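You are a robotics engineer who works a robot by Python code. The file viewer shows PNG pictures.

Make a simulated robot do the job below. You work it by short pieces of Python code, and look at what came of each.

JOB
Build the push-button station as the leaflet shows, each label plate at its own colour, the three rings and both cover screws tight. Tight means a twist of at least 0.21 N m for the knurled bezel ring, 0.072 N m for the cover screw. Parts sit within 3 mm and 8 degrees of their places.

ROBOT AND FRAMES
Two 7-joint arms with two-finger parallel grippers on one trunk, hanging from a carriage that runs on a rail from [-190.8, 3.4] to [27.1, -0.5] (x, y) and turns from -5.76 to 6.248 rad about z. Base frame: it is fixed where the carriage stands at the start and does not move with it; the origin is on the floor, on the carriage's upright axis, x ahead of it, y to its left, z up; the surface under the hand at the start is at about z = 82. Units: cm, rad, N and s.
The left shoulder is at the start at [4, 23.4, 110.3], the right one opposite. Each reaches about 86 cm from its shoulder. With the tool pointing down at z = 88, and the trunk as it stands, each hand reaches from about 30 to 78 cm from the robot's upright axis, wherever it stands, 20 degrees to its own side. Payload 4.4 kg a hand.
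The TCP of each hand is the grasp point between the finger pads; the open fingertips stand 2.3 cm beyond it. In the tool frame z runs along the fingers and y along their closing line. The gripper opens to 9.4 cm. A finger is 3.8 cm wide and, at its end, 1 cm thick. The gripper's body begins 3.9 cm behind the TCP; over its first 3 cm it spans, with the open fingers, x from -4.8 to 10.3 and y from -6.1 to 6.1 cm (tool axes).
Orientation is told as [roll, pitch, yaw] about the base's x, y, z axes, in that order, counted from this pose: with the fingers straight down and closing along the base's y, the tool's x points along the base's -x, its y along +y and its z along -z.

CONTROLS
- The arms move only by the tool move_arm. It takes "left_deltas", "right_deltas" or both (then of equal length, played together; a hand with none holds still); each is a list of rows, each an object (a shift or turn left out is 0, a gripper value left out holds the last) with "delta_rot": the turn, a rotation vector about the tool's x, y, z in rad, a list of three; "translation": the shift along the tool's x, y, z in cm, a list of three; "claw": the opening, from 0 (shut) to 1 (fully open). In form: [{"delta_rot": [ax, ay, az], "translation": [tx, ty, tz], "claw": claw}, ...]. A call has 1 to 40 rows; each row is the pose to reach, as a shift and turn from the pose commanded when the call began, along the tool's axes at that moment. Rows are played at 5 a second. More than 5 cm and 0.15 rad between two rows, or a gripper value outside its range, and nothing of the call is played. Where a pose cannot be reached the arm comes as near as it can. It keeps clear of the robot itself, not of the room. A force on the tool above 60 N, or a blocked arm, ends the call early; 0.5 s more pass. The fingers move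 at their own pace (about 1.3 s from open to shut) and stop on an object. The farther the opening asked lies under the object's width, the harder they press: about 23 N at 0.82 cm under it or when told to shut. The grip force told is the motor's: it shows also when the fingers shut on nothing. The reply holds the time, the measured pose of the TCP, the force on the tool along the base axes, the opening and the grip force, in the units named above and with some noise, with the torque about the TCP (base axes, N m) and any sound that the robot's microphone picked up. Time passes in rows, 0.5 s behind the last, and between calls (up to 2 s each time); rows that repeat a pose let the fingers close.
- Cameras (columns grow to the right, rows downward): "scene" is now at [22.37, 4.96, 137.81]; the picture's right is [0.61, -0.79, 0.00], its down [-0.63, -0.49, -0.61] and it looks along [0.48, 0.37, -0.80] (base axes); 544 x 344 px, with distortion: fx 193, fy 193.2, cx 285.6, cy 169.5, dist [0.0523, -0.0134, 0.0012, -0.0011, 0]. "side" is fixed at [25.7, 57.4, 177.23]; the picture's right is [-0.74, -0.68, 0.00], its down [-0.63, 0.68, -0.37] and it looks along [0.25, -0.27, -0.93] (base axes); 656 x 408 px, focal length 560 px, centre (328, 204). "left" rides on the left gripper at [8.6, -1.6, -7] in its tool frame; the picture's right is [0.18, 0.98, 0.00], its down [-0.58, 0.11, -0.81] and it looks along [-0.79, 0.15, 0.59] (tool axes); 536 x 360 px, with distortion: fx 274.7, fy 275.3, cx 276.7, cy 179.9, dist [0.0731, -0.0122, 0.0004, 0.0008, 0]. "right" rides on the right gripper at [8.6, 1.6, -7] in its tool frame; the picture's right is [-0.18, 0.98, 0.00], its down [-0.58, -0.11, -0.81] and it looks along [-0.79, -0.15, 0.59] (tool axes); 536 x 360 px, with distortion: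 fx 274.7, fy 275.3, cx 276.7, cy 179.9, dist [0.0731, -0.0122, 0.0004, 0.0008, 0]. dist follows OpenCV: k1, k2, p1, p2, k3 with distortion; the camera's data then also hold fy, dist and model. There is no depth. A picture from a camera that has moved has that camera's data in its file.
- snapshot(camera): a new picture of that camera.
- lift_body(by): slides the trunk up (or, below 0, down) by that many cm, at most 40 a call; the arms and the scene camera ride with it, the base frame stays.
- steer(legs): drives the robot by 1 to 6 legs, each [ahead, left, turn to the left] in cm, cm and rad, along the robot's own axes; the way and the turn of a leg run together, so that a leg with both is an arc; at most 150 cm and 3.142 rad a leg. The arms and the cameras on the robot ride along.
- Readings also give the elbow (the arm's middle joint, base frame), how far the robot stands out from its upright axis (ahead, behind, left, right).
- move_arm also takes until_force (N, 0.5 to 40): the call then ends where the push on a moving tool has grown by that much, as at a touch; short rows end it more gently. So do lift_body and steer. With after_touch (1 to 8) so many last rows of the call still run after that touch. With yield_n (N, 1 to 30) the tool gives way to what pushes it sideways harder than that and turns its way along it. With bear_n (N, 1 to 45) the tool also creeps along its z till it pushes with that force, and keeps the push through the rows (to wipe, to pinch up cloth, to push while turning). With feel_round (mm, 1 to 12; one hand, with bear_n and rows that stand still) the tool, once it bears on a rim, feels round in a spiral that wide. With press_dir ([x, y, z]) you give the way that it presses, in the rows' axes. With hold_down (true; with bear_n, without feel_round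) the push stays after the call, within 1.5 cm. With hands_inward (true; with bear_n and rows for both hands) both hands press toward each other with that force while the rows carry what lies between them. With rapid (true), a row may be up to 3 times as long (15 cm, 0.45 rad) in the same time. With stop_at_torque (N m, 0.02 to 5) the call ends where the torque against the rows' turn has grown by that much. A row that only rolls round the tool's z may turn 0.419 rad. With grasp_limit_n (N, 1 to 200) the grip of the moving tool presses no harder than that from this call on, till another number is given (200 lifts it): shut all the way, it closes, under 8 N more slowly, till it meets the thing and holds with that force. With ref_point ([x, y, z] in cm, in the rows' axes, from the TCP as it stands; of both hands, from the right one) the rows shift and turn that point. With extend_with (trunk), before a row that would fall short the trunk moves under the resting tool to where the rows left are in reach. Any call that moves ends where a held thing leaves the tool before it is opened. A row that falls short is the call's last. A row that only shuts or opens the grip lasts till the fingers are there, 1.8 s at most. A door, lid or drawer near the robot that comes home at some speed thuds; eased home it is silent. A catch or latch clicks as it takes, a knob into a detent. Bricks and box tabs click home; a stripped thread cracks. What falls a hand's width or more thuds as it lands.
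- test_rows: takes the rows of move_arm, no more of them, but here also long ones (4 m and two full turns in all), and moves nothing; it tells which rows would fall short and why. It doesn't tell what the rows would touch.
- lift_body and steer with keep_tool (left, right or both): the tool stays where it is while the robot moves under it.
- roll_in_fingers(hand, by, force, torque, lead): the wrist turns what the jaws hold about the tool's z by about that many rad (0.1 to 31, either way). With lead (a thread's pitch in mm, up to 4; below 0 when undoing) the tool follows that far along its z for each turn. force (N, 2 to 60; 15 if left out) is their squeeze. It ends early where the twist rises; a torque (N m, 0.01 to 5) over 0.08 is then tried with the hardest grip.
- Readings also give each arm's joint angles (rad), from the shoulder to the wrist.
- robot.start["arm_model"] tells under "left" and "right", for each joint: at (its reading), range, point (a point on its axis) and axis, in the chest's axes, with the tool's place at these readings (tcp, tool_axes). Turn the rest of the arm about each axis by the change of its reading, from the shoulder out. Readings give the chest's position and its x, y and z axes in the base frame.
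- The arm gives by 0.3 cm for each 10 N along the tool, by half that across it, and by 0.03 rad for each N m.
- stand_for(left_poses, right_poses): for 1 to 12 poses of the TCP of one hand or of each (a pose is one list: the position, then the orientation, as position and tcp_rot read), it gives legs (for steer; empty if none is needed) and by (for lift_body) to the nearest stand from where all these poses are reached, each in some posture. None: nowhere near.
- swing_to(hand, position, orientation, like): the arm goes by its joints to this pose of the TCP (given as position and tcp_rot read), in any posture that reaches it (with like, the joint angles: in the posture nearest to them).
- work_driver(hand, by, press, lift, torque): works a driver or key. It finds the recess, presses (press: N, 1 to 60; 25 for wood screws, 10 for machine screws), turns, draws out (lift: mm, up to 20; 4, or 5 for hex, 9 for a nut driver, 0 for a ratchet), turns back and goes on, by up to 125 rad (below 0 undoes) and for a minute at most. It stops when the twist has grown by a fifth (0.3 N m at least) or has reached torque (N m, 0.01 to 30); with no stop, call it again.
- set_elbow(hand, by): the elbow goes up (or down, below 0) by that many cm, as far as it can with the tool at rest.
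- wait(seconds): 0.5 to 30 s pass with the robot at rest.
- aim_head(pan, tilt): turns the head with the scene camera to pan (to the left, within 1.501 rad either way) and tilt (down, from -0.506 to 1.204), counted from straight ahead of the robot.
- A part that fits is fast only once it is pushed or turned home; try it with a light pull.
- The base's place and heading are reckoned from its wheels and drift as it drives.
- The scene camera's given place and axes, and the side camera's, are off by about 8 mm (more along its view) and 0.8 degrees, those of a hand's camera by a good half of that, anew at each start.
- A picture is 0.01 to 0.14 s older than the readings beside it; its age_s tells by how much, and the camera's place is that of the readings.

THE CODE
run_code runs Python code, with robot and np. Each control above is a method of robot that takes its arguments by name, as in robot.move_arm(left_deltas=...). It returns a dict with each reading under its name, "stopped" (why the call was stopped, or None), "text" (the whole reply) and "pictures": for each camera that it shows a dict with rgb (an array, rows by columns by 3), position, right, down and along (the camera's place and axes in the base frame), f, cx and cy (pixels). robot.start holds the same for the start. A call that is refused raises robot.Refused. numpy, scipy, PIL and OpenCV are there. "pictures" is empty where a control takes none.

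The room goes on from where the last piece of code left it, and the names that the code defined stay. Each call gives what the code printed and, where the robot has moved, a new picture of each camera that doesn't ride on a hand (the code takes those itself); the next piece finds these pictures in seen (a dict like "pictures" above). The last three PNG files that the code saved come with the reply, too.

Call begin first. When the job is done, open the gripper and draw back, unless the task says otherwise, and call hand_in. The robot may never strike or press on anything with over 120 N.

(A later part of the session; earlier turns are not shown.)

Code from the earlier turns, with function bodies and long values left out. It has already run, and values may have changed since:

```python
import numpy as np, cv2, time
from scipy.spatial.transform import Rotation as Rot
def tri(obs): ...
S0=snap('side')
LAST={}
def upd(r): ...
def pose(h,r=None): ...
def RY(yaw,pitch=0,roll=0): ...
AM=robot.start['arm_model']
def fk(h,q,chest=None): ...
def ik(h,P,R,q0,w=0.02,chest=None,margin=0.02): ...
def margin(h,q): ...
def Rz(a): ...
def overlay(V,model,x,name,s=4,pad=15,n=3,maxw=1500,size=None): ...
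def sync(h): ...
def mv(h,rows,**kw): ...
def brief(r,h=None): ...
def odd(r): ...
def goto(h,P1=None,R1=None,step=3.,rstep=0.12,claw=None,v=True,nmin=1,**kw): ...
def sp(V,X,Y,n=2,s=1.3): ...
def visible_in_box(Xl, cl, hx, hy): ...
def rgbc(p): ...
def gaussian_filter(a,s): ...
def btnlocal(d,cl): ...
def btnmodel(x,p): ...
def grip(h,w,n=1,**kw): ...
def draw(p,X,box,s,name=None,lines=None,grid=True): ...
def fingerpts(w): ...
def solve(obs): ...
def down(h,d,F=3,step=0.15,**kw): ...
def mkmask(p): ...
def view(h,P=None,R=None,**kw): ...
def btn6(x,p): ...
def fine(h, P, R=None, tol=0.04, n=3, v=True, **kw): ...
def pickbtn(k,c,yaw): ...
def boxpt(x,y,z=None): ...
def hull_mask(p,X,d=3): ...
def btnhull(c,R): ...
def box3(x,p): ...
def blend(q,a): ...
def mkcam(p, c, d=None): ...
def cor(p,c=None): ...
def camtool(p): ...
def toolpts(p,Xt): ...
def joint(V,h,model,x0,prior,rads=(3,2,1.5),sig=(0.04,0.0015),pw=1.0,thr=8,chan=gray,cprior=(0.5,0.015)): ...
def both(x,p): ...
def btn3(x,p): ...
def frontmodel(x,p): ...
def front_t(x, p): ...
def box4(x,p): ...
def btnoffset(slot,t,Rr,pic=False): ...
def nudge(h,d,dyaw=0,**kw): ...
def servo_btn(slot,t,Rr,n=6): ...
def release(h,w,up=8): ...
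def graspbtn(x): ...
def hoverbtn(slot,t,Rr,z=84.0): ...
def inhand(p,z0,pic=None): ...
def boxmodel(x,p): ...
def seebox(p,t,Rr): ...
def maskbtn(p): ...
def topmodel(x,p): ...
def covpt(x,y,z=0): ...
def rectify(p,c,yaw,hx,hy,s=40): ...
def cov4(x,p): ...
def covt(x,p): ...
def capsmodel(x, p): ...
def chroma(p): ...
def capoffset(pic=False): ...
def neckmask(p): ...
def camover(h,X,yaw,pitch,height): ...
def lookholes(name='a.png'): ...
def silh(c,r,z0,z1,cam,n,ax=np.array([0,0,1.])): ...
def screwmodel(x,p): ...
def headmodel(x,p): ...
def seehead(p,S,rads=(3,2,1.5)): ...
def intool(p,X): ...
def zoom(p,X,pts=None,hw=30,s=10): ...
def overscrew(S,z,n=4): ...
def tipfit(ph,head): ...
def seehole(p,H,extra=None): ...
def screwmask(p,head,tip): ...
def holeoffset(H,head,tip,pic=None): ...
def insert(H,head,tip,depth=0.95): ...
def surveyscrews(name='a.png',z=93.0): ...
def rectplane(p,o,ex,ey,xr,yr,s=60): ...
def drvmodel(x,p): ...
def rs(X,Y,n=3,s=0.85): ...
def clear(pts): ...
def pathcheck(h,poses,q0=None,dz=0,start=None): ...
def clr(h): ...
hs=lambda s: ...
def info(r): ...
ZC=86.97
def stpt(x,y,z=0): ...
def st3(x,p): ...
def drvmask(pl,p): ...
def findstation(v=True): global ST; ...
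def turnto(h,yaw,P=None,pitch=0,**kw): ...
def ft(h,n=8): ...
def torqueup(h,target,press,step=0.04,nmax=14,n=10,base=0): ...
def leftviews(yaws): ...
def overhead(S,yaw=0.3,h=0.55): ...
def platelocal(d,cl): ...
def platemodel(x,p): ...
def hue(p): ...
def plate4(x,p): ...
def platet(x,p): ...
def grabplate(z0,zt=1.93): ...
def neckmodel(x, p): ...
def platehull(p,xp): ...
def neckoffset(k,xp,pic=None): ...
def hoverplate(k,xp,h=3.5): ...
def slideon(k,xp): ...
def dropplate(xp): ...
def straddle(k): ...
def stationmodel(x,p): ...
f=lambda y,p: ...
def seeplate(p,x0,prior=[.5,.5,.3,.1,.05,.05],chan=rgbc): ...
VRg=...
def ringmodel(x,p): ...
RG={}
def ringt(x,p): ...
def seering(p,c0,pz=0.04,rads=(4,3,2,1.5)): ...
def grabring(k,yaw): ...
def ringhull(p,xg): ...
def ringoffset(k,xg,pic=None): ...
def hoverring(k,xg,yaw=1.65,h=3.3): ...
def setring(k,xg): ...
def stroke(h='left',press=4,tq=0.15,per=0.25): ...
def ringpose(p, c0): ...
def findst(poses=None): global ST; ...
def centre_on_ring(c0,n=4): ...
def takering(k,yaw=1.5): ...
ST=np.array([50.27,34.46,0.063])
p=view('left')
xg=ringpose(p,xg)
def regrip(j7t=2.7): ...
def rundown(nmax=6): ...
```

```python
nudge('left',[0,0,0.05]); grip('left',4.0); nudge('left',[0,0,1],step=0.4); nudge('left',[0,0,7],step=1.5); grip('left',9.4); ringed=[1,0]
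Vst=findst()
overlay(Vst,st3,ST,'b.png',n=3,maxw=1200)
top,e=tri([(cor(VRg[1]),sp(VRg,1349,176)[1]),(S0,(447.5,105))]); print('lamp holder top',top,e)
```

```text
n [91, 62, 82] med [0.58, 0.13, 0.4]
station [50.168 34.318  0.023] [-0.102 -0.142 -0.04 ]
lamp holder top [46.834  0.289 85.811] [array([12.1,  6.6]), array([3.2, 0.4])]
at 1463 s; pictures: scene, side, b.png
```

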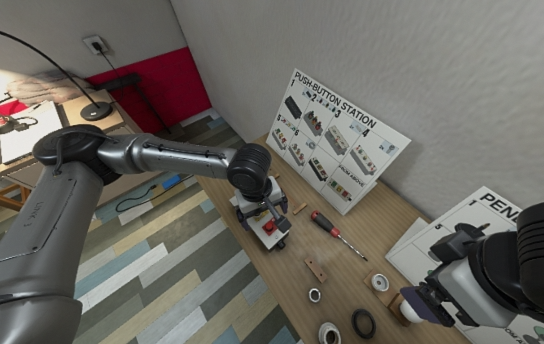

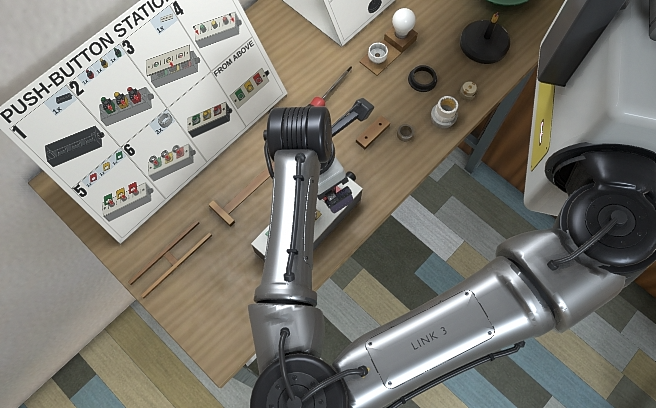

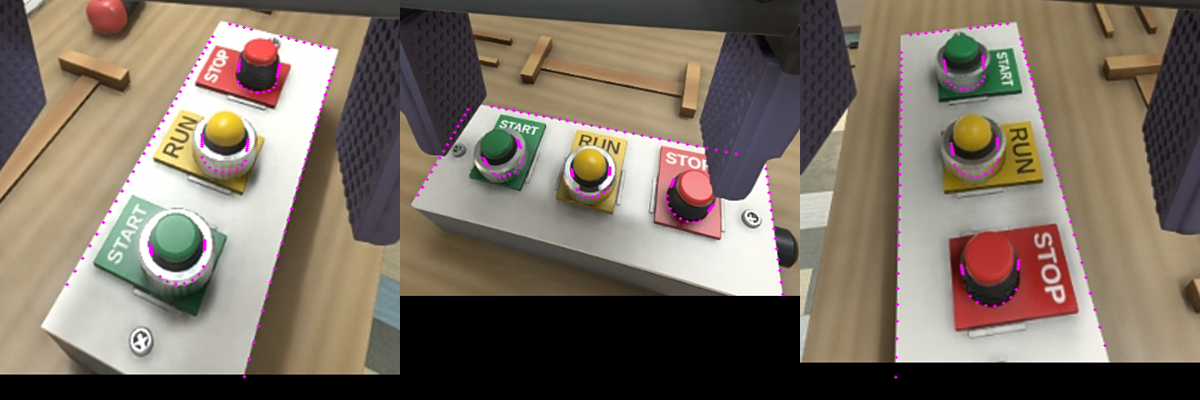

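```python
turnto('left',-1.4,stpt(0,-8,10.5),claw=4.0/9.4)
goto('left',[RG['C'][0],RG['C'][1],96],RY(-1.4),v=False); clr('left')
goto('left',[RG['C'][0],RG['C'][1],89],RY(-1.4),v=False,step=1.2,until_force=3)
xg=grabring('C',-1.4)
if xg is not None:
    nudge('left',[0,0,8.5],step=2); goto('left',stpt(0,-5.6,9.6),RY(-1.4),v=False)
    p=view('left'); xg=ringpose(p,xg); print(xg)
    hoverring(-1,xg,yaw=1.45); d=setring(-1,xg)
```

```text
left q [1.454, 0.101, -1.63, 2.243, 1.436, -1.59, 0.23] elbow [48.13, 40.68, 111.91] clear [27. 39. 46. 13.]
ring in tool [-0.069  0.017  2.966  1.127  1.414]
ring in tool [ 0.098 -0.008  1.286  1.119  1.401]
ring in tool [ 0.102 -0.013  1.285  1.118  1.401]
ring in tool [ 0.037 -0.094  1.283  1.119  1.4  ]
left [49.31, 8.55, 84.63] [0.0, -0.001, -1.398] F [-0.4, 0.3, 0.3] T [-0.02, 0.04, -0.02] w 2.91 g 22.5
held [ 0.04  -0.037  1.282  1.122  1.399]
[ 0.006 -0.036  1.315  1.128  1.405]
left [50.3, 28.63, 93.11] [0.001, 0.002, 1.442] F [-0.5, 0.4, -0.3] T [-0.03, 0.0, 0.0] w 2.91 g 23.6
left q [1.3, 0.689, -1.532, 2.253, 1.326, -1.597, 2.482] elbow [31.19, 55.2, 109.34] clear [25. 38. 66. 11.]
n 31 station [50.205 34.346  0.022 86.989] move [0.   0.11] ring bottom over cover 3.3
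n 27 station [50.171 34.375  0.023 86.965] move [ 0.007 -0.057] ring bottom over cover 2.71
n 27 station [50.177 34.376  0.023 86.961] move [ 0.002 -0.055] ring bottom over cover 2.71
n 28 station [50.173 34.373  0.023 86.964] move [ 0.004 -0.059] ring bottom over cover 2.71
n 26 station [50.218 34.357  0.023 86.975] move [-0.076  0.022] ring bottom over cover 2.72
n 24 station [50.268 34.343  0.023 87.011] move [0.072 0.032] ring bottom over cover 2.71
left [50.39, 28.9, 90.85] [0.002, 0.003, 1.444] F [-0.2, -0.3, 1.2] T [0.02, 0.0, -0.03] w 2.91 g 22.7
  stopped: stopped in row 25 (left hand): the force on the tool changed by as much as was asked; the commanded pose now lies on the row's line, as far along as the tool got | []
n 11 station [50.176 34.318  0.023 87.05 ] move [-0.004 -0.123] ring bottom over cover 0.9
at 1507 s; pictures: scene, side, a.png
```

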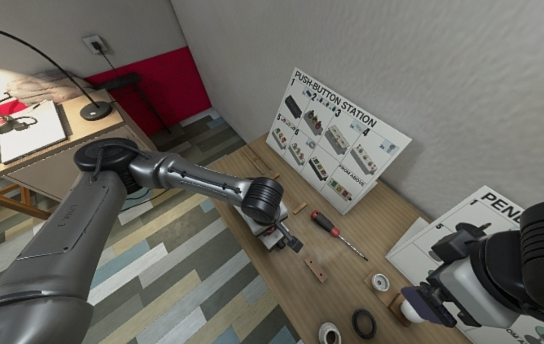

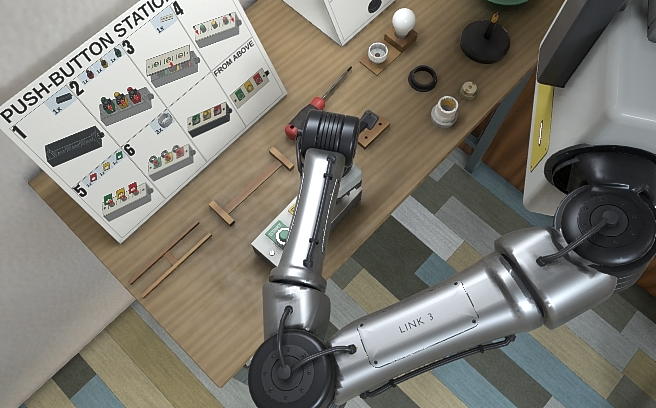

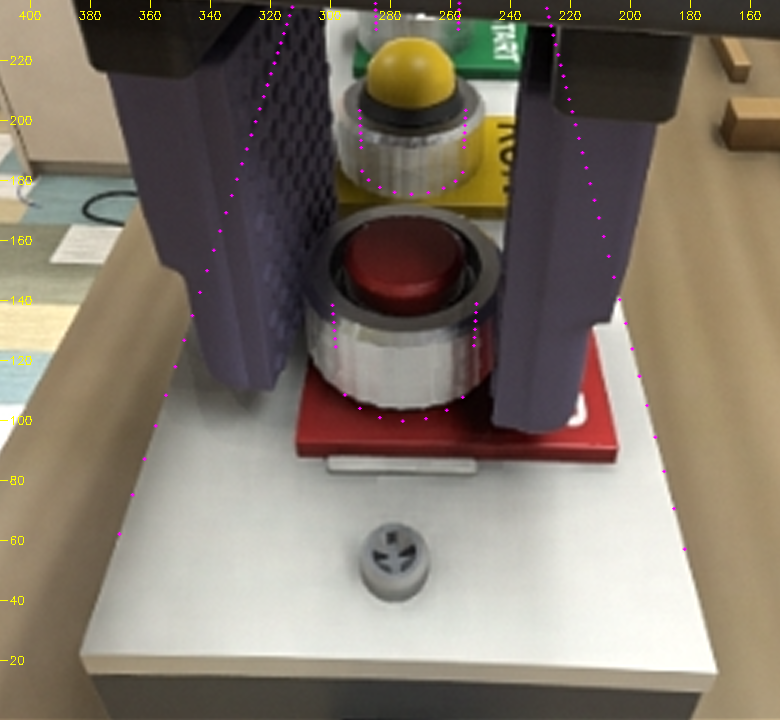

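```python
print(rundown())
```

```text
left [50.34, 28.88, 90.65] [0.003, -0.003, 2.507] F [0.4, -0.4, 1.1] T [0.0, 0.02, 0.05] w 2.91 g 23.5
turned 5.15 z 90.85 -> 90.65
  ring in tool [0.048 0.009 1.315] top over cover 2.27
  ring in tool [0.042 0.01  1.318] top over cover 2.27
  ring in tool [-0.035 -0.057  1.311] top over cover 2.17
left [50.27, 28.76, 90.52] [0.0, 0.0, 2.535] F [-0.5, -0.4, 2.9] T [-0.04, -0.03, 0.01] w 2.98 g 23.0
turned 5.27 z 90.57 -> 90.52
  ring in tool [0.014 0.056 1.358] top over cover 2.13
  ring in tool [-0.061 -0.012  1.351] top over cover 2.13
left [50.31, 28.54, 90.45] [0.002, 0.001, 2.564] F [0.1, -0.4, 0.3] T [-0.02, 0.02, 0.07] w 2.98 g 22.9
turned 5.23 z 90.48 -> 90.45
  ring in tool [-0.013 -0.013  1.365] top over cover 2.06
left [50.26, 28.73, 90.27] [-0.002, -0.001, 2.594] F [-0.9, 0.6, 2.6] T [0.03, 0.01, 0.02] w 2.98 g 23.0
turned 5.19 z 90.39 -> 90.27
  ring in tool [ 0.003 -0.027  1.417] top over cover 1.81
left [50.21, 28.73, 90.23] [-0.002, 0.0, -1.614] F [-0.3, -1.7, -0.2] T [0.06, -0.02, -0.16] w 2.93 g 22.8
  stopped: stopped in row 14 (left hand): the torque grew by the amount asked; the commanded pose is now the measured one | []
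turned 3.17 z 90.28 -> 90.23
stop: ring in tool [-0.036 -0.024  1.443] top over cover 1.7708991796068716
True
at 1561 s; pictures: scene, side, a.png
```

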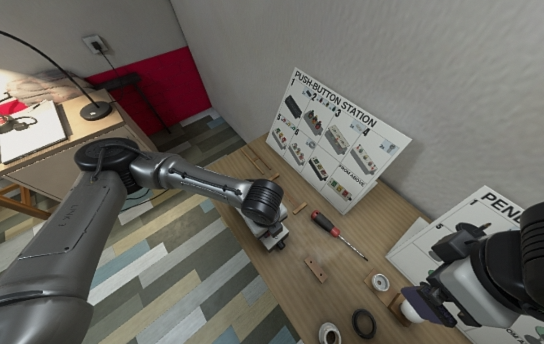

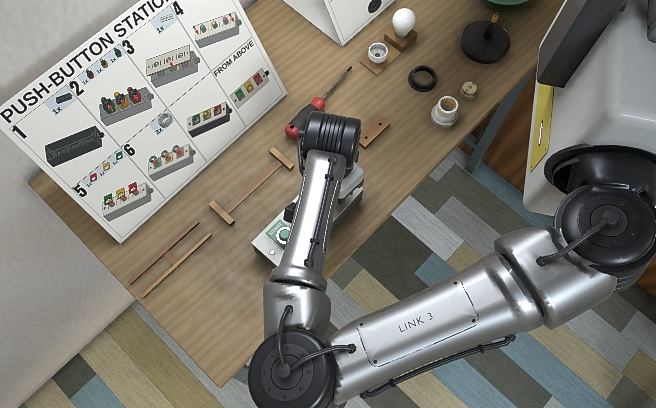

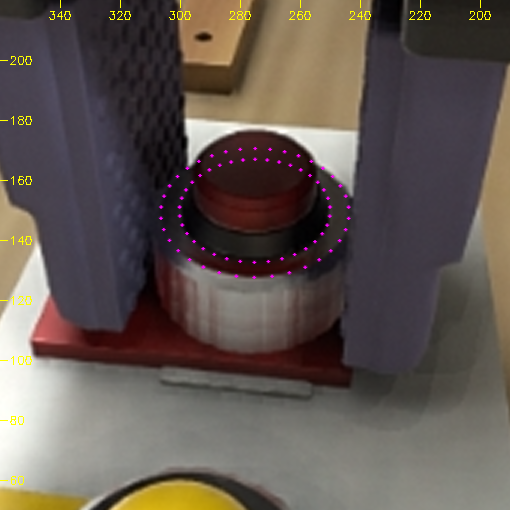

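```python
print(pose('left'))
print(ft('left',4))
nudge('left',[0,0,.05]); grip('left',4.0); nudge('left',[0,0,1]); nudge('left',[0,0,7]); grip('left',9.4)
ringed=[1,0,-1]
findst(); print(ST)
```

```text
(array([50.21, 28.73, 90.23]), array([[ 0.042,  0.999, -0.002],
       [ 0.999, -0.042,  0.   ],
       [ 0.   , -0.002, -1.   ]]))
(array([-0.225, -0.075, -0.575,  0.   ,  0.007, -0.037]), array([0.192, 0.37 , 0.377, 0.012, 0.011, 0.029]))
n [69, 43, 68] med [0.08, 0.3, 0.24]
station [50.169 34.259  0.012] [ 0.001 -0.059 -0.011]
[50.169 34.259  0.012]
at 1576 s; pictures: scene, side
```

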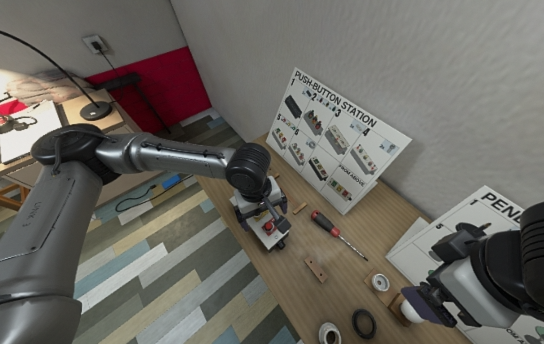

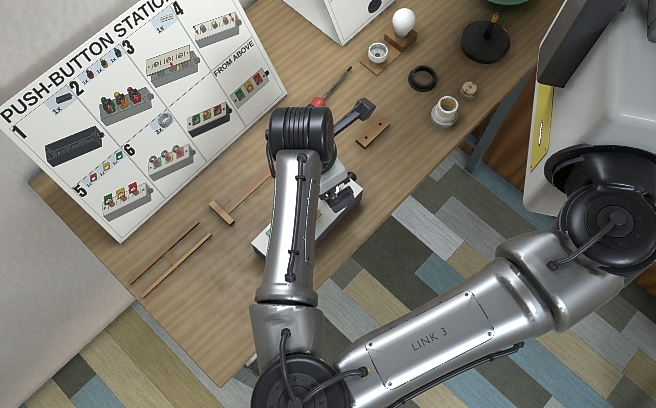

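```python
clr('left'); clr('right')
Rh=RY(np.pi/2+ST[2],-0.5); print(Rh.round(2))
Ph=stpt(0,-10,-0.2)
pathcheck('right',[(stpt(0,-24,22),RY(1.5,-0.3)),(Ph-Rh[:,2]*10,Rh),(Ph,Rh)])
pathcheck('left',[(stpt(0,5.6,10),RY(0)),(stpt(0,5.6,10),RY(-1.45)),(stpt(0,5.6,3.2),RY(-1.45)),(stpt(0,0,3.2),RY(-1.45))])
```

```text
left q [1.384, 0.782, -1.491, 2.208, 1.599, -1.491, 2.196] elbow [28.68, 56.61, 111.99] clear [26. 37. 70. 14.]
right q [2.34, 0.829, -2.046, 2.403, -1.131, 1.307, -2.632] elbow [69.77, -30.63, 135.29] clear [22. 18.  6. 25.]
[[ 0.01 -1.   -0.01]
 [-0.88 -0.01  0.48]
 [-0.48  0.   -0.88]]
[ 50.5  10.3 109. ] err 0.73 margin 0.02 [ 2.83  0.04 -2.42  2.49 -0.69  0.22 -2.8 ] elbow [ 51. -12. 152.] clear [23. 17.  7. 25.]
[50.3 19.5 95.5] err 2.5 margin 0.02 [ 2.52 -0.38 -2.55  2.3  -0.52 -0.3  -2.98] elbow [ 50.   6. 143.] clear [26. 37. 23. 13.]
[50.3 24.3 86.8] err 6.04 margin 0.02 [ 2.19 -0.38 -2.55  1.99 -0.64 -0.07 -2.98] elbow [ 57.   9. 135.] clear [21. 31. 27.  6.]
[50.1 39.9 97. ] err 0.0 margin 0.36 [ 1.44  0.93 -1.54  2.16  1.47 -1.55  0.71] elbow [ 23.  59. 114.] clear [26. 37. 71. 14.]
[50.1 39.9 97. ] err 0.0 margin 0.36 [ 1.47  0.93 -1.58  2.16  1.48 -1.53 -0.74] elbow [ 23.  59. 115.] clear [27. 38. 71. 15.]
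[50.1 39.9 90.2] err 0.0 margin 0.4 [ 1.36  0.92 -1.65  2.11  1.33 -1.43 -0.75] elbow [ 24.  58. 112.] clear [24. 38. 71.  8.]
[50.2 34.3 90.2] err 0.0 margin 0.33 [ 1.35  0.81 -1.65  2.19  1.3  -1.46 -0.57] elbow [ 27.  57. 111.] clear [24. 38. 70.  8.]
at 1576 s; pictures: none, as the robot has not moved
```

```python
print(LAST['chest position'],LAST['chest axes'],LAST.get('trunk travel'))
print([ (j['range']) for j in robot.start['arm_model']['right']['joints']] if 'joints' in robot.start['arm_model']['right'] else robot.start['arm_model']['right'])
print(fk('right',LAST['right_joint angles'])[2].round(1))
print(fk('left',LAST['left_joint angles'])[2].round(1))
print(LAST['text'])
```

```text
[24.04, -0.43, 117.12] [[0.8689, 0.495, 0.0], [-0.495, 0.8689, 0.0], [0.0, 0.0, 1.0]] None
{'at': [1.84237, -0.05393, -1.25158, 1.16658, -1.42681, 1.95058, -1.84987], 'range': [[-1.15192, 2.96706], [-0.40143, 2.56563], [-2.56563, 2.56563], [0.03491, 2.51327], [-2.86234, 2.86234], [-2.00713, 2.00713], [-3.00197, 3.00197]], 'point': [[4.0, -16.14, 0.0], [4.0, -23.44, 0.0], [14.81, -22.83, 3.01], [39.61, -18.45, 10.93], [45.2, -10.17, 15.21], [50.86, 9.6, 23.41], [50.86, 9.6, 17.91]], 'axis': [[0.0, -1.0, 0.0], [0.2682, 0.0, -0.9634], [0.962, 0.0538, 0.2678], [-0.2384, -0.3133, 0.9192], [0.2557, 0.8929, 0.3706], [-0.9614, 0.2752, 0.0005], [-0.0005, 0.0001, -1.0]], 'slides': [False, False, False, False, False, False, False], 'tcp': [50.85, 9.6, 7.21], 'tool_axes': [[-1.0, -0.0003, 0.0005], [-0.0003, 1.0, 0.0001], [-0.0005, 0.0001, -1.0]]}
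[[ 35.5 -12.5 117.1]
 [ 39.1 -18.8 117.1]
 [ 48.  -23.3 122.4]
 [ 69.8 -31.  135.1]
 [ 69.  -20.2 133.7]
 [ 61.9  -0.1 127.9]
 [ 61.9  -0.1 122.4]]
[[ 19.5  15.6 117.1]
 [ 15.9  21.9 117.1]
 [ 18.8  32.7 115.6]
 [ 28.6  56.9 112. ]
 [ 37.5  50.7 112. ]
 [ 51.2  33.4 112.8]
 [ 50.9  32.3 107.4]]
t: 1576.4
left_position: [50.25, 30.27, 97.05]
left_tcp_rot: [0.002, 0.201, 1.301]
left_wrist_force: [-0.2, 0.4, 0.5]
left_mean force: [0.16, -0.18, 0.01]
left_ft_torque: [0.0, -0.01, 0.02]
left_gripper_width: 9.34
left_grasp_force: 0.1
left_joint angles: [1.384, 0.782, -1.491, 2.208, 1.599, -1.491, 2.196]
left_elbow: [28.68, 56.61, 111.99]
right_position: [61.94, -0.02, 111.8]
right_tcp_rot: [0.0, 0.002, 1.399]
right_wrist_force: [0.0, -0.4, -0.5]
right_mean force: [0.22, -0.53, -0.03]
right_ft_torque: [-0.04, 0.02, 0.01]
right_gripper_width: 9.39
right_grasp_force: 0.1
right_joint angles: [2.34, 0.829, -2.046, 2.403, -1.131, 1.307, -2.632]
right_elbow: [69.77, -30.63, 135.29]
trunk travel left (down, up): [-46.9, 30.1]
robot x, y, heading: [24.05, -0.31, 0.514]
stands out: [45.3, 9.4, 54.5, 56.9]
chest position: [24.04, -0.43, 117.12]
chest axes: [[0.8689, 0.495, 0.0], [-0.495, 0.8689, 0.0], [0.0, 0.0, 1.0]]
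head pan, tilt: [0.351, 0.998]
stops so far: 1
at 1576 s; pictures: none, as the robot has not moved
```

```python
def sols(h,P,R,n=40,chest=None,show=8,seed=0):
    rng=np.random.default_rng(seed); rg=np.array(AM[h]['range']); out=[]
    for i in range(n):
        q,e=ik(h,np.array(P),R,rng.uniform(rg[:,0],rg[:,1]),w=0.02,chest=chest)
        if e<0.1:
            pts=fk(h,q,chest)[2]; out.append((margin(h,q),q,pts[3],clear(pts)))
    out.sort(key=lambda a:-a[0])
    for m,q,e,c in out[:show]: print(round(m,2),q.round(2),'elbow',e.round(0),'clear',c.round(0))
    return out
print('hold'); o=sols('right',Ph,Rh,60,show=30)
print('red'); o=sols('right',stpt(0,-5.6,3.2),RY(1.6),60,show=20)
```

```text
hold
0.41 [ 1.62  0.11 -2.13  2.1   0.76 -0.86  1.3 ] elbow [ 72.  -1. 117.] clear [ 7. 15. 24.  2.]
0.41 [ 0.7   0.22 -1.25  2.1   0.59 -1.55  0.45] elbow [ 63. -11.  89.] clear [  4.  24.  21. -10.]
0.41 [ 1.35  0.23 -1.87  2.1   0.77 -1.09  1.02] elbow [ 73.  -6. 108.] clear [ 3. 14. 23.  2.]
0.41 [ 0.88  0.26 -1.42  2.1   0.67 -1.44  0.61] elbow [ 67. -10.  94.] clear [ 2. 20. 22. -6.]
0.41 [ 1.14  0.27 -1.67  2.1   0.74 -1.25  0.83] elbow [ 72.  -8. 101.] clear [ 1. 16. 22.  2.]
0.41 [ 1.46  0.19 -1.98  2.1  -2.37  1.   -2.02] elbow [ 73.  -4. 112.] clear [ 4. 14. 24.  2.]
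0.41 [ 1.34  0.23 -1.86  2.1  -2.37  1.1  -2.13] elbow [ 73.  -6. 108.] clear [ 3. 14. 23.  2.]
0.41 [ 1.21  0.26 -1.73  2.1  -2.39  1.2  -2.25] elbow [ 72.  -8. 103.] clear [ 2. 15. 23.  2.]
0.41 [ 1.05  0.28 -1.58  2.1  -2.42  1.32 -2.39] elbow [70. -9. 99.] clear [ 1. 17. 22. -1.]
0.41 [ 1.65  0.09 -2.16  2.1  -2.39  0.83 -1.8 ] elbow [ 72.  -1. 118.] clear [ 8. 15. 25.  2.]
0.4 [ 0.62  0.19 -1.17  2.1   0.55 -1.6   0.37] elbow [ 61. -11.  88.] clear [  5.  26.  21. -12.]
0.39 [ 1.67  0.08 -2.18  2.1  -2.4   0.82 -1.77] elbow [ 72.  -0. 119.] clear [ 9. 16. 25.  2.]
0.38 [ 0.58  0.17 -1.13  2.1   0.52 -1.63  0.33] elbow [ 60. -11.  87.] clear [  6.  28.  21. -13.]
0.33 [ 1.72  0.03 -2.23  2.1  -2.42  0.76 -1.69] elbow [ 71.   1. 121.] clear [11. 17. 25.  2.]
0.33 [ 1.73  0.03 -2.23  2.1   0.72 -0.76  1.46] elbow [ 71.   1. 121.] clear [11. 17. 25.  2.]
0.32 [ 0.72  0.23 -1.26  2.1  -2.54  1.54 -2.68] elbow [ 64. -11.  90.] clear [  4.  24.  21. -10.]
0.18 [ 0.18 -0.12 -0.75  2.1   0.18 -1.83 -0.21] elbow [43. -9. 81.] clear [ 21.  38.  22. -18.]
0.17 [ 0.14 -0.17 -0.71  2.1   0.13 -1.84 -0.28] elbow [41. -8. 81.] clear [ 21.  38.  22. -18.]
0.16 [ 0.08 -0.24 -0.66  2.1   0.06 -1.85 -0.38] elbow [39. -7. 81.] clear [ 21.  38.  23. -18.]
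0.13 [ 1.95 -0.18 -2.44  2.1   0.5  -0.56  1.93] elbow [ 65.   6. 128.] clear [20. 23. 27.  2.]
0.1 [ 1.98 -0.22 -2.47  2.1   0.44 -0.53  2.02] elbow [ 64.   7. 129.] clear [21. 24. 27.  2.]
red
0.4 [ 1.3  -0.   -1.61  1.75  1.3  -1.58  0.67] elbow [ 69.   2. 107.] clear [ 6. 19. 25.  8.]
0.4 [ 1.31 -0.   -1.63  1.75 -1.83  1.56 -2.47] elbow [ 69.   2. 107.] clear [ 6. 19. 25.  8.]
0.39 [ 1.38 -0.01 -1.69  1.75 -1.78  1.49 -2.45] elbow [ 69.   2. 110.] clear [ 7. 18. 26.  8.]
0.39 [ 1.4  -0.01 -1.71  1.75  1.38 -1.47  0.69] elbow [ 69.   2. 110.] clear [ 7. 18. 26.  8.]
0.38 [ 1.47 -0.02 -1.78  1.75 -1.71  1.39 -2.43] elbow [ 69.   3. 113.] clear [ 8. 18. 26.  8.]
0.37 [ 1.51 -0.03 -1.82  1.75 -1.68  1.34 -2.43] elbow [ 69.   3. 114.] clear [ 9. 18. 26.  8.]
0.36 [ 1.53 -0.04 -1.83  1.75 -1.66  1.32 -2.42] elbow [ 69.   3. 115.] clear [ 9. 18. 26.  8.]
0.29 [ 1.73 -0.11 -2.03  1.75 -1.49  1.08 -2.42] elbow [ 68.   5. 122.] clear [14. 20. 26.  8.]
0.22 [ 1.1  -0.01 -1.42  1.75  1.13 -1.79  0.59] elbow [ 67.   1. 101.] clear [ 6. 21. 25.  1.]
0.22 [ 1.1  -0.01 -1.42  1.75  1.12 -1.79  0.59] elbow [ 67.   1. 101.] clear [ 6. 21. 25.  1.]
0.2 [ 1.88 -0.2  -2.17  1.75  1.82 -0.89  0.68] elbow [ 65.   7. 126.] clear [19. 23. 27.  8.]
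0.18 [ 1.91 -0.22 -2.2   1.75 -1.28  0.85 -2.48] elbow [ 64.   8. 127.] clear [20. 24. 27.  8.]
0.17 [ 1.92 -0.23 -2.22  1.75 -1.27  0.83 -2.48] elbow [ 64.   8. 128.] clear [21. 24. 27.  8.]
0.05 [ 0.93 -0.05 -1.25  1.75  0.95 -1.96  0.49] elbow [63.  1. 96.] clear [ 7. 24. 25. -4.]
0.03 [ 0.92 -0.06 -1.24  1.75  0.93 -1.98  0.47] elbow [63.  1. 95.] clear [ 7. 25. 25. -4.]
0.02 [ 0.9  -0.06 -1.23  1.75  0.92 -1.99  0.46] elbow [62.  1. 95.] clear [ 7. 25. 25. -5.]
0.02 [ 0.9  -0.06 -1.23  1.75  0.92 -1.99  0.46] elbow [62.  1. 95.] clear [ 7. 25. 25. -5.]
0.02 [ 0.9  -0.06 -1.23  1.75  0.92 -1.99  0.46] elbow [62.  1. 95.] clear [ 7. 25. 25. -5.]
at 1576 s; pictures: none, as the robot has not moved
```

```python
def chest_at(x,hd,z=117.1): return (np.array([x,-0.3+(24-x)*0.018,z]),Rz(hd))
def track(h,poses,ch,q=None,nst=6):
    q=np.array(LAST[h+'_joint angles']) if q is None else q
    P0,Rc,_=fk(h,q,ch); out=[]
    for P,R in poses:
        rv=Rot.from_matrix(R@Rc.T).as_rotvec(); worst=0; cl=np.full(4,99.); mm=9
        for s in np.linspace(0,1,nst+1)[1:]:
            q,e=ik(h,P0+(np.array(P)-P0)*s,Rot.from_rotvec(rv*s).as_matrix()@Rc,q,w=0.05,chest=ch); worst=max(worst,e); cl=np.minimum(cl,clear(fk(h,q,ch)[2])); mm=min(mm,margin(h,q))
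        print('   ',h,np.round(P,1),'err',round(worst,2),'minmargin',round(mm,2),q.round(2),'elbow',fk(h,q,ch)[2][3].round(0),'clear',cl.round(0)); P0,Rc=np.array(P,float),R
    return q
Rl=RY(-np.pi/2+ST[2],-0.5); Pl=stpt(0,10,-0.2)
for x,hd,z in [(10,0.514,117.1),(5,0.6,117.1),(12,0.75,117.1),(5,0.514,112)]:
    ch=chest_at(x,hd,z); print(x,hd,z,fk('right',LAST['right_joint angles'],ch)[0].round(0),fk('right',LAST['right_joint angles'],ch)[2][3].round(0))
    track('right',[(Ph-Rh[:,2]*10,Rh),(Ph,Rh),(Ph-Rh[:,2]*10,Rh),(stpt(0,-5.6,10),RY(1.6)),(stpt(0,-5.6,3.2),RY(1.6))],ch)
    track('left',[(stpt(0,5.6,10),RY(0)),(stpt(0,5.6,3.2),RY(-1.45)),(stpt(0,0,3.2),RY(-1.45)),(Pl-Rl[:,2]*10,Rl),(Pl,Rl)],ch)
```

```text
10 0.514 117.1 [ 48.   0. 112.] [ 56. -31. 135.]
    right [50.3 19.5 95.5] err 0.0 minmargin 0.13 [ 1.8   0.51 -2.06  2.11 -1.94  0.73 -2.44] elbow [ 62. -16. 123.] clear [19. 26.  8. 11.]
    right [50.3 24.3 86.8] err 0.0 minmargin 0.43 [ 1.6   0.36 -2.09  1.89 -2.09  0.67 -2.4 ] elbow [ 62. -10. 117.] clear [17. 25. 21.  2.]
    right [50.3 19.5 95.5] err 0.0 minmargin 0.4 [ 1.79  0.51 -2.06  2.11 -1.94  0.73 -2.44] elbow [ 62. -16. 123.] clear [17. 25. 20.  4.]
    right [50.2 28.7 97. ] err 0.0 minmargin 0.17 [ 1.81  0.1  -1.99  1.59 -1.32  1.19 -2.83] elbow [ 57.  -1. 125.] clear [20. 26. 21. 12.]
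    right [50.2 28.7 90.2] err 0.0 minmargin 0.17 [ 1.7   0.07 -2.06  1.55 -1.41  1.1  -2.82] elbow [ 57.   0. 121.] clear [22. 30. 25.  8.]
    left [50.1 39.9 97. ] err 0.0 minmargin 0.39 [ 1.47  0.61 -1.54  1.69  1.49 -1.55  0.56] elbow [ 21.  55. 114.] clear [27. 38. 70. 14.]
    left [50.1 39.9 90.2] err 0.0 minmargin 0.48 [ 1.41  0.59 -1.64  1.64  1.43 -1.42 -0.89] elbow [ 21.  54. 112.] clear [24. 38. 70.  8.]
    left [50.2 34.3 90.2] err 0.0 minmargin 0.57 [ 1.41  0.52 -1.65  1.71  1.41 -1.43 -0.75] elbow [ 24.  53. 111.] clear [24. 38. 69.  8.]
    left [50.  49.1 95.5] err 0.0 minmargin 0.49 [ 1.35  0.7  -1.4   1.3   1.9  -1.51 -1.51] elbow [ 17.  56. 111.] clear [24. 38. 70.  9.]
    left [50.  44.3 86.8] err 0.0 minmargin 0.52 [ 1.22  0.66 -1.45  1.35  1.83 -1.35 -1.48] elbow [ 18.  55. 107.] clear [22. 39. 70.  2.]
5 0.6 117.1 [ 43.   4. 112.] [ 53. -27. 135.]
    right [50.3 19.5 95.5] err 0.0 minmargin 0.14 [ 1.82  0.66 -2.11  2.07 -1.85  0.69 -2.6 ] elbow [ 59. -17. 123.] clear [22. 29. 12. 11.]
    right [50.3 24.3 86.8] err 0.0 minmargin 0.42 [ 1.62  0.5  -2.11  1.86 -2.    0.62 -2.53] elbow [ 59. -11. 117.] clear [20. 29. 21.  2.]
    right [50.3 19.5 95.5] err 0.0 minmargin 0.4 [ 1.82  0.66 -2.1   2.07 -1.85  0.7  -2.6 ] elbow [ 59. -17. 123.] clear [20. 29. 20.  4.]
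    right [50.2 28.7 97. ] err 0.0 minmargin 0.08 [ 1.82  0.24 -2.04  1.57 -1.31  1.18 -2.92] elbow [ 55.  -2. 125.] clear [23. 29. 22. 12.]
    right [50.2 28.7 90.2] err 0.0 minmargin 0.09 [ 1.72  0.21 -2.09  1.53 -1.39  1.09 -2.9 ] elbow [ 55.  -0. 121.] clear [24. 33. 26.  8.]
    left [50.1 39.9 97. ] err 0.0 minmargin 0.43 [ 1.49  0.36 -1.55  1.38  1.5  -1.55  0.42] elbow [ 19.  50. 114.] clear [27. 38. 68. 14.]
    left [50.1 39.9 90.2] err 0.0 minmargin 0.48 [ 1.42  0.34 -1.64  1.33  1.46 -1.43 -1.04] elbow [ 19.  50. 111.] clear [24. 38. 68.  8.]
    left [50.2 34.3 90.2] err 0.0 minmargin 0.57 [ 1.42  0.28 -1.64  1.41  1.44 -1.43 -0.91] elbow [ 21.  48. 111.] clear [24. 38. 68.  8.]
    left [50.  49.1 95.5] err 0.0 minmargin 0.41 [ 1.38  0.39 -1.38  0.92  1.86 -1.59 -1.64] elbow [ 18.  51. 111.] clear [24. 38. 68.  9.]
    left [50.  44.3 86.8] err 0.0 minmargin 0.44 [ 1.25  0.36 -1.42  0.98  1.8  -1.44 -1.61] elbow [ 18.  50. 106.] clear [22. 39. 68.  2.]
12 0.75 117.1 [ 49.   9. 112.] [ 64. -19. 135.]
    right [50.3 19.5 95.5] err 0.0 minmargin 0.1 [ 1.81  0.77 -2.11  2.34 -2.14  0.84 -2.19] elbow [ 68. -13. 122.] clear [14. 19. 18. 11.]
    right [50.3 24.3 86.8] err 0.0 minmargin 0.21 [ 1.59  0.61 -2.12  2.12 -2.32  0.78 -2.13] elbow [ 68.  -7. 116.] clear [11. 19. 24.  2.]
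    right [50.3 19.5 95.5] err 0.0 minmargin 0.18 [ 1.81  0.77 -2.11  2.34 -2.14  0.84 -2.19] elbow [ 68. -13. 122.] clear [11. 19. 24.  4.]
    right [50.2 28.7 97. ] err 0.0 minmargin 0.24 [ 1.85  0.36 -2.03  1.84 -1.4   1.16 -2.61] elbow [ 64.   2. 126.] clear [15. 20. 25. 12.]
    right [50.2 28.7 90.2] err 0.0 minmargin 0.4 [ 1.74  0.33 -2.1   1.8  -1.51  1.08 -2.58] elbow [ 64.   3. 122.] clear [17. 24. 28.  8.]
    left [50.1 39.9 97. ] err 0.0 minmargin 0.41 [ 1.49  0.33 -1.56  1.52  1.49 -1.55  0.45] elbow [ 19.  51. 114.] clear [27. 38. 67. 14.]
    left [50.1 39.9 90.2] err 0.0 minmargin 0.48 [ 1.42  0.31 -1.66  1.48  1.44 -1.43 -1.01] elbow [ 20.  51. 111.] clear [24. 38. 67.  8.]
    left [50.2 34.3 90.2] err 0.0 minmargin 0.57 [ 1.42  0.25 -1.67  1.56  1.42 -1.44 -0.87] elbow [ 22.  49. 111.] clear [24. 38. 67.  8.]
    left [50.  49.1 95.5] err 0.0 minmargin 0.42 [ 1.38  0.37 -1.41  1.07  1.87 -1.59 -1.62] elbow [ 18.  52. 111.] clear [24. 38. 67.  9.]
    left [50.  44.3 86.8] err 0.0 minmargin 0.44 [ 1.25  0.34 -1.45  1.13  1.8  -1.44 -1.58] elbow [ 18.  50. 106.] clear [22. 39. 67.  2.]
5 0.514 112 [ 43.   0. 107.] [ 51. -31. 130.]
    right [50.3 19.5 95.5] err 0.0 minmargin 0.16 [ 1.89  0.57 -2.04  2.02 -1.64  0.73 -2.73] elbow [ 56. -18. 121.] clear [23. 31.  8. 11.]
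    right [50.3 24.3 86.8] err 0.0 minmargin 0.29 [ 1.72  0.41 -2.08  1.84 -1.81  0.64 -2.65] elbow [ 57. -12. 116.] clear [21. 31. 19.  2.]
    right [50.3 19.5 95.5] err 0.0 minmargin 0.27 [ 1.89  0.57 -2.03  2.02 -1.64  0.73 -2.73] elbow [ 56. -18. 121.] clear [21. 31. 18.  4.]
    right [50.2 28.7 97. ] err 0.0 minmargin 0.02 [ 1.83  0.16 -1.9   1.48 -1.28  1.32 -2.98] elbow [ 53.  -3. 121.] clear [24. 31. 20. 12.]
    right [50.2 28.7 90.2] err 0.0 minmargin 0.02 [ 1.73  0.14 -1.96  1.47 -1.37  1.23 -2.96] elbow [ 54.  -2. 117.] clear [24. 34. 24.  8.]
    left [50.1 39.9 97. ] err 0.0 minmargin 0.37 [ 1.54  0.48 -1.5   1.48  1.54 -1.63  0.48] elbow [ 20.  52. 111.] clear [27. 38. 69. 10.]
    left [50.1 39.9 90.2] err 0.0 minmargin 0.39 [ 1.47  0.48 -1.57  1.47  1.48 -1.52 -0.97] elbow [ 20.  52. 108.] clear [24. 38. 69.  8.]
    left [50.2 34.3 90.2] err 0.0 minmargin 0.48 [ 1.46  0.41 -1.57  1.54  1.47 -1.52 -0.84] elbow [ 22.  50. 108.] clear [24. 38. 69.  8.]
    left [50.  49.1 95.5] err 0.0 minmargin 0.37 [ 1.42  0.55 -1.33  1.09  1.88 -1.64 -1.52] elbow [ 17.  54. 108.] clear [24. 38. 69.  9.]
    left [50.  44.3 86.8] err 0.0 minmargin 0.4 [ 1.29  0.53 -1.37  1.18  1.82 -1.47 -1.48] elbow [ 17.  53. 103.] clear [22. 39. 70.  2.]
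at 1576 s; pictures: none, as the robot has not moved
```

```python
goto('left',stpt(0,-2,16),RY(1.0),v=False)
r=upd(robot.steer(legs=[[-11.2,6.6,0],[0,0,0.05]])); sync('left'); sync('right'); print(r['stopped'],r['robot x, y, heading']); brief(r)
clr('left'); clr('right')
V=findst([((0,-4,11),(1.3,0.2,0)),((-1,0,10),(0.1,0.25,0)),((0,5,10),(-1.3,0.2,0))]); clr('left')
draw(V[1],st3(ST,V[1])[0],None,2,'a.png') if False else None
```

```text
None [11.13, -0.17, 0.569]
left [35.46, 33.85, 103.06] [0.0, 0.001, 1.052] F [0.4, 0.2, 0.4] T [0.02, 0.0, 0.05] w 9.34 g 0.1
right [48.96, 2.21, 111.8] [0.001, 0.001, 1.452] F [0.2, 0.3, 0.4] T [0.01, 0.04, -0.01] w 9.39 g 0.0
left q [1.532, 0.778, -1.47, 2.257, 1.599, -1.646, 1.958] elbow [12.91, 57.42, 116.72] clear [43. 53. 70. 21.]
right q [2.334, 0.827, -2.049, 2.407, -1.14, 1.302, -2.627] elbow [58.34, -28.34, 135.71] clear [30. 29.  8. 25.]
n [69, 43, 69] med [0.38, 0.07, 0.23]
station [50.139 34.282  0.013] [-0.029  0.023  0.001]
left q [1.517, 0.483, -1.63, 1.682, 1.384, -1.653, -0.665] elbow [23.11, 52.44, 115.43] clear [26. 38. 69. 14.]
at 1588 s; pictures: scene, side
```

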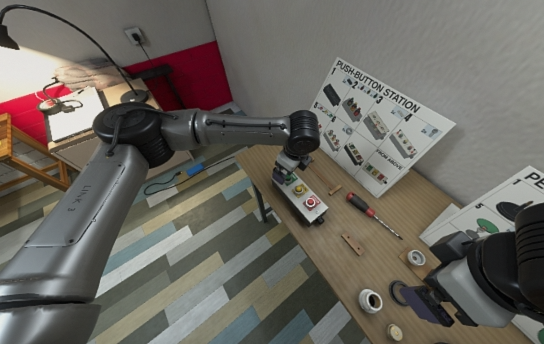

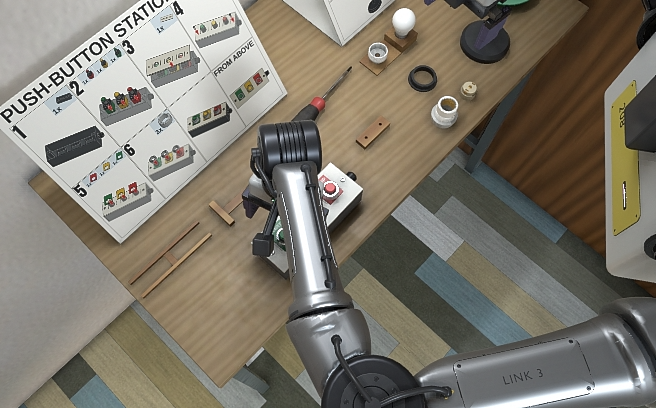

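```python
goto('left',stpt(0,7,10),RY(-1.45),v=False)
Rh=RY(np.pi/2+ST[2],-0.5); Ph=stpt(0,-9.8,-0.1)
r=goto('right',Ph-Rh[:,2]*18,Rh,step=2.5,until_force=8); clr('right')
r=goto('right',Ph-Rh[:,2]*7,Rh,step=2,until_force=5); clr('right')
p=view('right'); 
draw(p,st3(ST,p)[0],(0,0,536,360),2,'a.png')
```

```text
right [50.28, 15.79, 102.66] [-0.002, -0.493, 1.588] F [0.4, -0.7, -0.9] T [0.0, -0.03, 0.01] w 9.39 g 0.1
right q [1.974, 0.67, -2.054, 2.295, -1.808, 0.791, -2.442] elbow [62.98, -19.87, 128.45] clear [21. 25. 17. 18.]
right [50.32, 21.06, 93.15] [-0.002, -0.493, 1.588] F [0.6, 0.2, -0.5] T [0.03, 0.04, 0.0] w 9.39 g 0.2
right q [1.752, 0.503, -2.091, 2.115, -2.053, 0.737, -2.323] elbow [64.04, -12.75, 121.87] clear [17. 23. 22.  9.]
at 1601 s; pictures: scene, side, a.png
```

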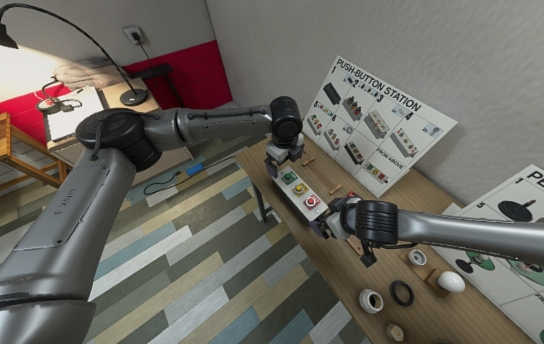

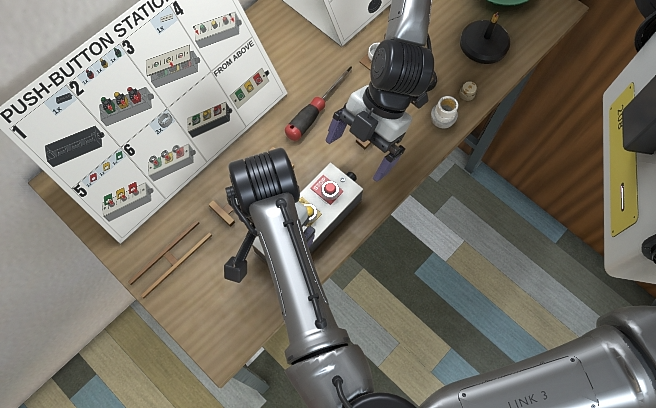

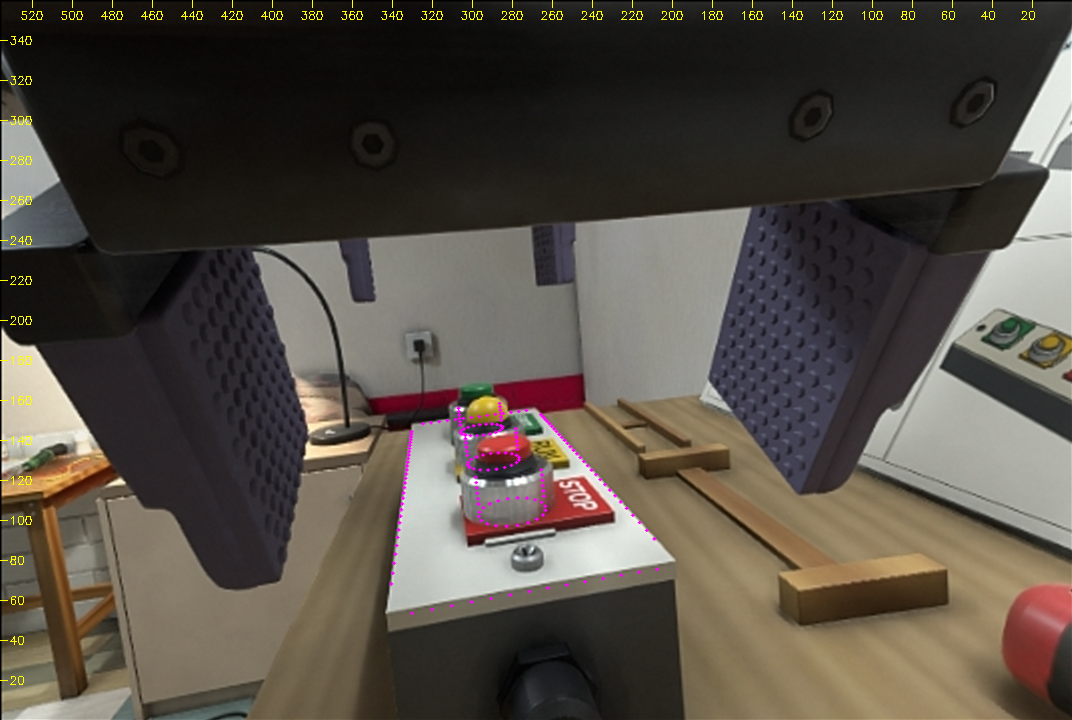

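```python
r=goto('right',Ph,Rh,step=0.8,until_force=4); clr('right')
if not r['stopped']:
    r=grip('right',8.1); brief(r,'right')
    p=view('right'); draw(p,st3(ST,p)[0],(0,0,536,360),2,'a.png')
```

```text
right [50.2, 24.4, 87.04] [0.003, -0.505, 1.585] F [-0.4, 0.5, -0.6] T [0.01, 0.02, 0.01] w 9.39 g 0.0
right q [1.6, 0.407, -2.093, 1.958, -2.169, 0.698, -2.299] elbow [63.9, -9.05, 116.61] clear [15. 24. 23.  3.]
right [50.2, 24.4, 87.04] [0.003, -0.505, 1.585] F [0.7, 0.3, 0.1] T [-0.04, -0.01, -0.01] w 8.11 g 0.2
at 1606 s; pictures: scene, side, a.png
```

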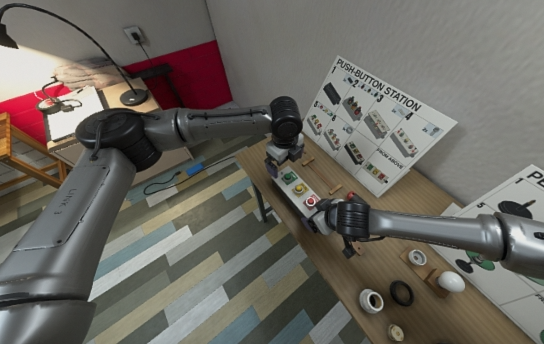

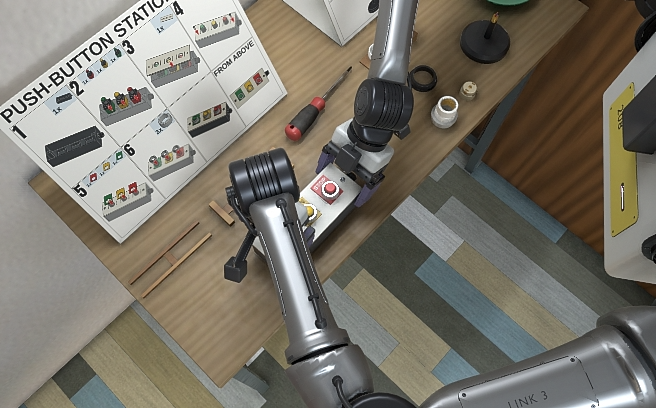

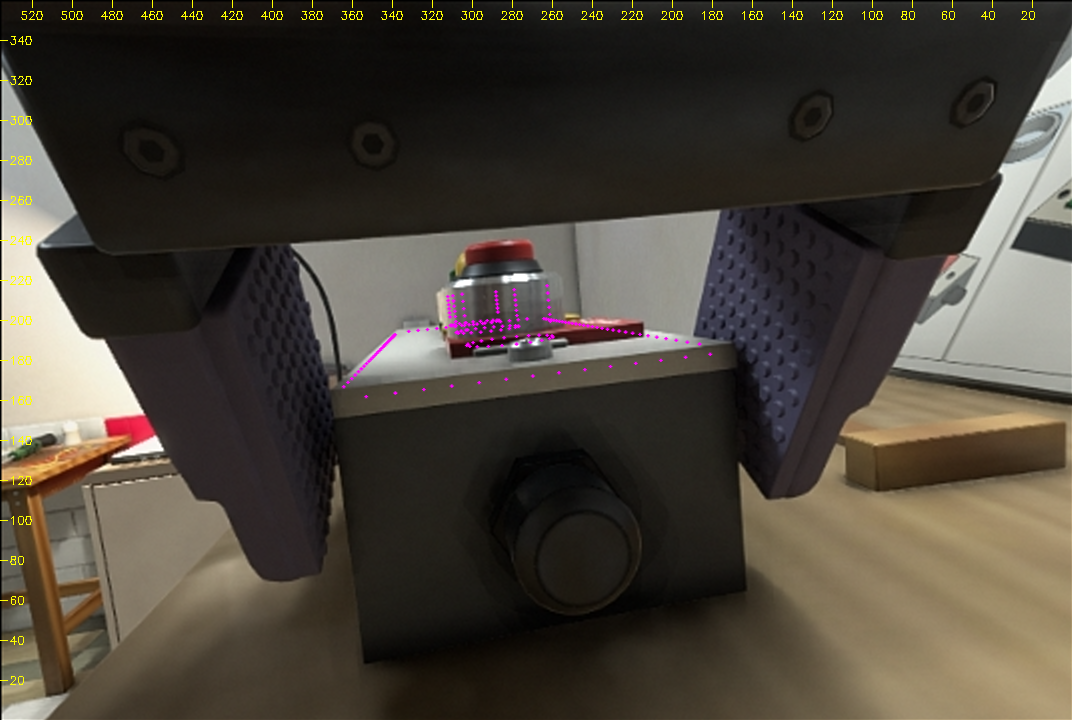

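```python
r=grip('right',7.6); brief(r,'right')
r=grip('right',7.0); brief(r,'right')
def ft2(n=8):
    A=[]
    for i in range(n):
        r=upd(robot.wait(seconds=0.5)); A.append(r['left_wrist_force']+r['left_ft_torque']+r['right_wrist_force']+r['right_ft_torque'])
    return np.mean(A,0)
print(ft2(6).round(3))
ok=takering(1,yaw=-1.3); print(ok)
m0=ft2(12); print(m0.round(3))
p=view('left'); x=ringpose(p,[-0.04,-0.03,1.36]); print(x)
draw(p,toolpts(p,ringt(x,p)[0]),(170,30,380,230),4,'a.png')
pr0=view('right'); draw(pr0,None,(180,130,400,270),4,'b.png')
```

```text
right [50.22, 24.4, 87.04] [0.001, -0.505, 1.585] F [-0.2, -0.3, 0.3] T [-0.03, 0.04, 0.03] w 7.65 g 1.0
right [50.22, 24.38, 87.04] [0.001, -0.507, 1.585] F [0.1, -0.7, -0.5] T [0.14, -0.11, -0.13] w 7.59 g 13.8
[-0.333 -0.05   0.05  -0.003  0.002 -0.005  0.017 -0.317 -0.017  0.068 -0.01  -0.068]
  ring in tool [ 0.079 -0.073  1.895] top over cover 1.83
  ring in tool [-0.017 -0.117  1.426] top over cover 1.81
  ring in tool [-0.079 -0.062  1.322] top over cover 1.81
left [50.0, 40.1, 90.12] [-0.001, -0.002, -1.3] F [-0.2, -0.5, 0.0] T [0.04, -0.05, -0.05] w 3.0 g 23.0
True
[-0.617 -0.025  0.417  0.008  0.013  0.004  0.767 -0.725 -0.008  0.028 -0.037 -0.095]
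[-0.102 -0.029  1.342  1.128  1.405]
at 1630 s; pictures: scene, side, a.png, b.png
```

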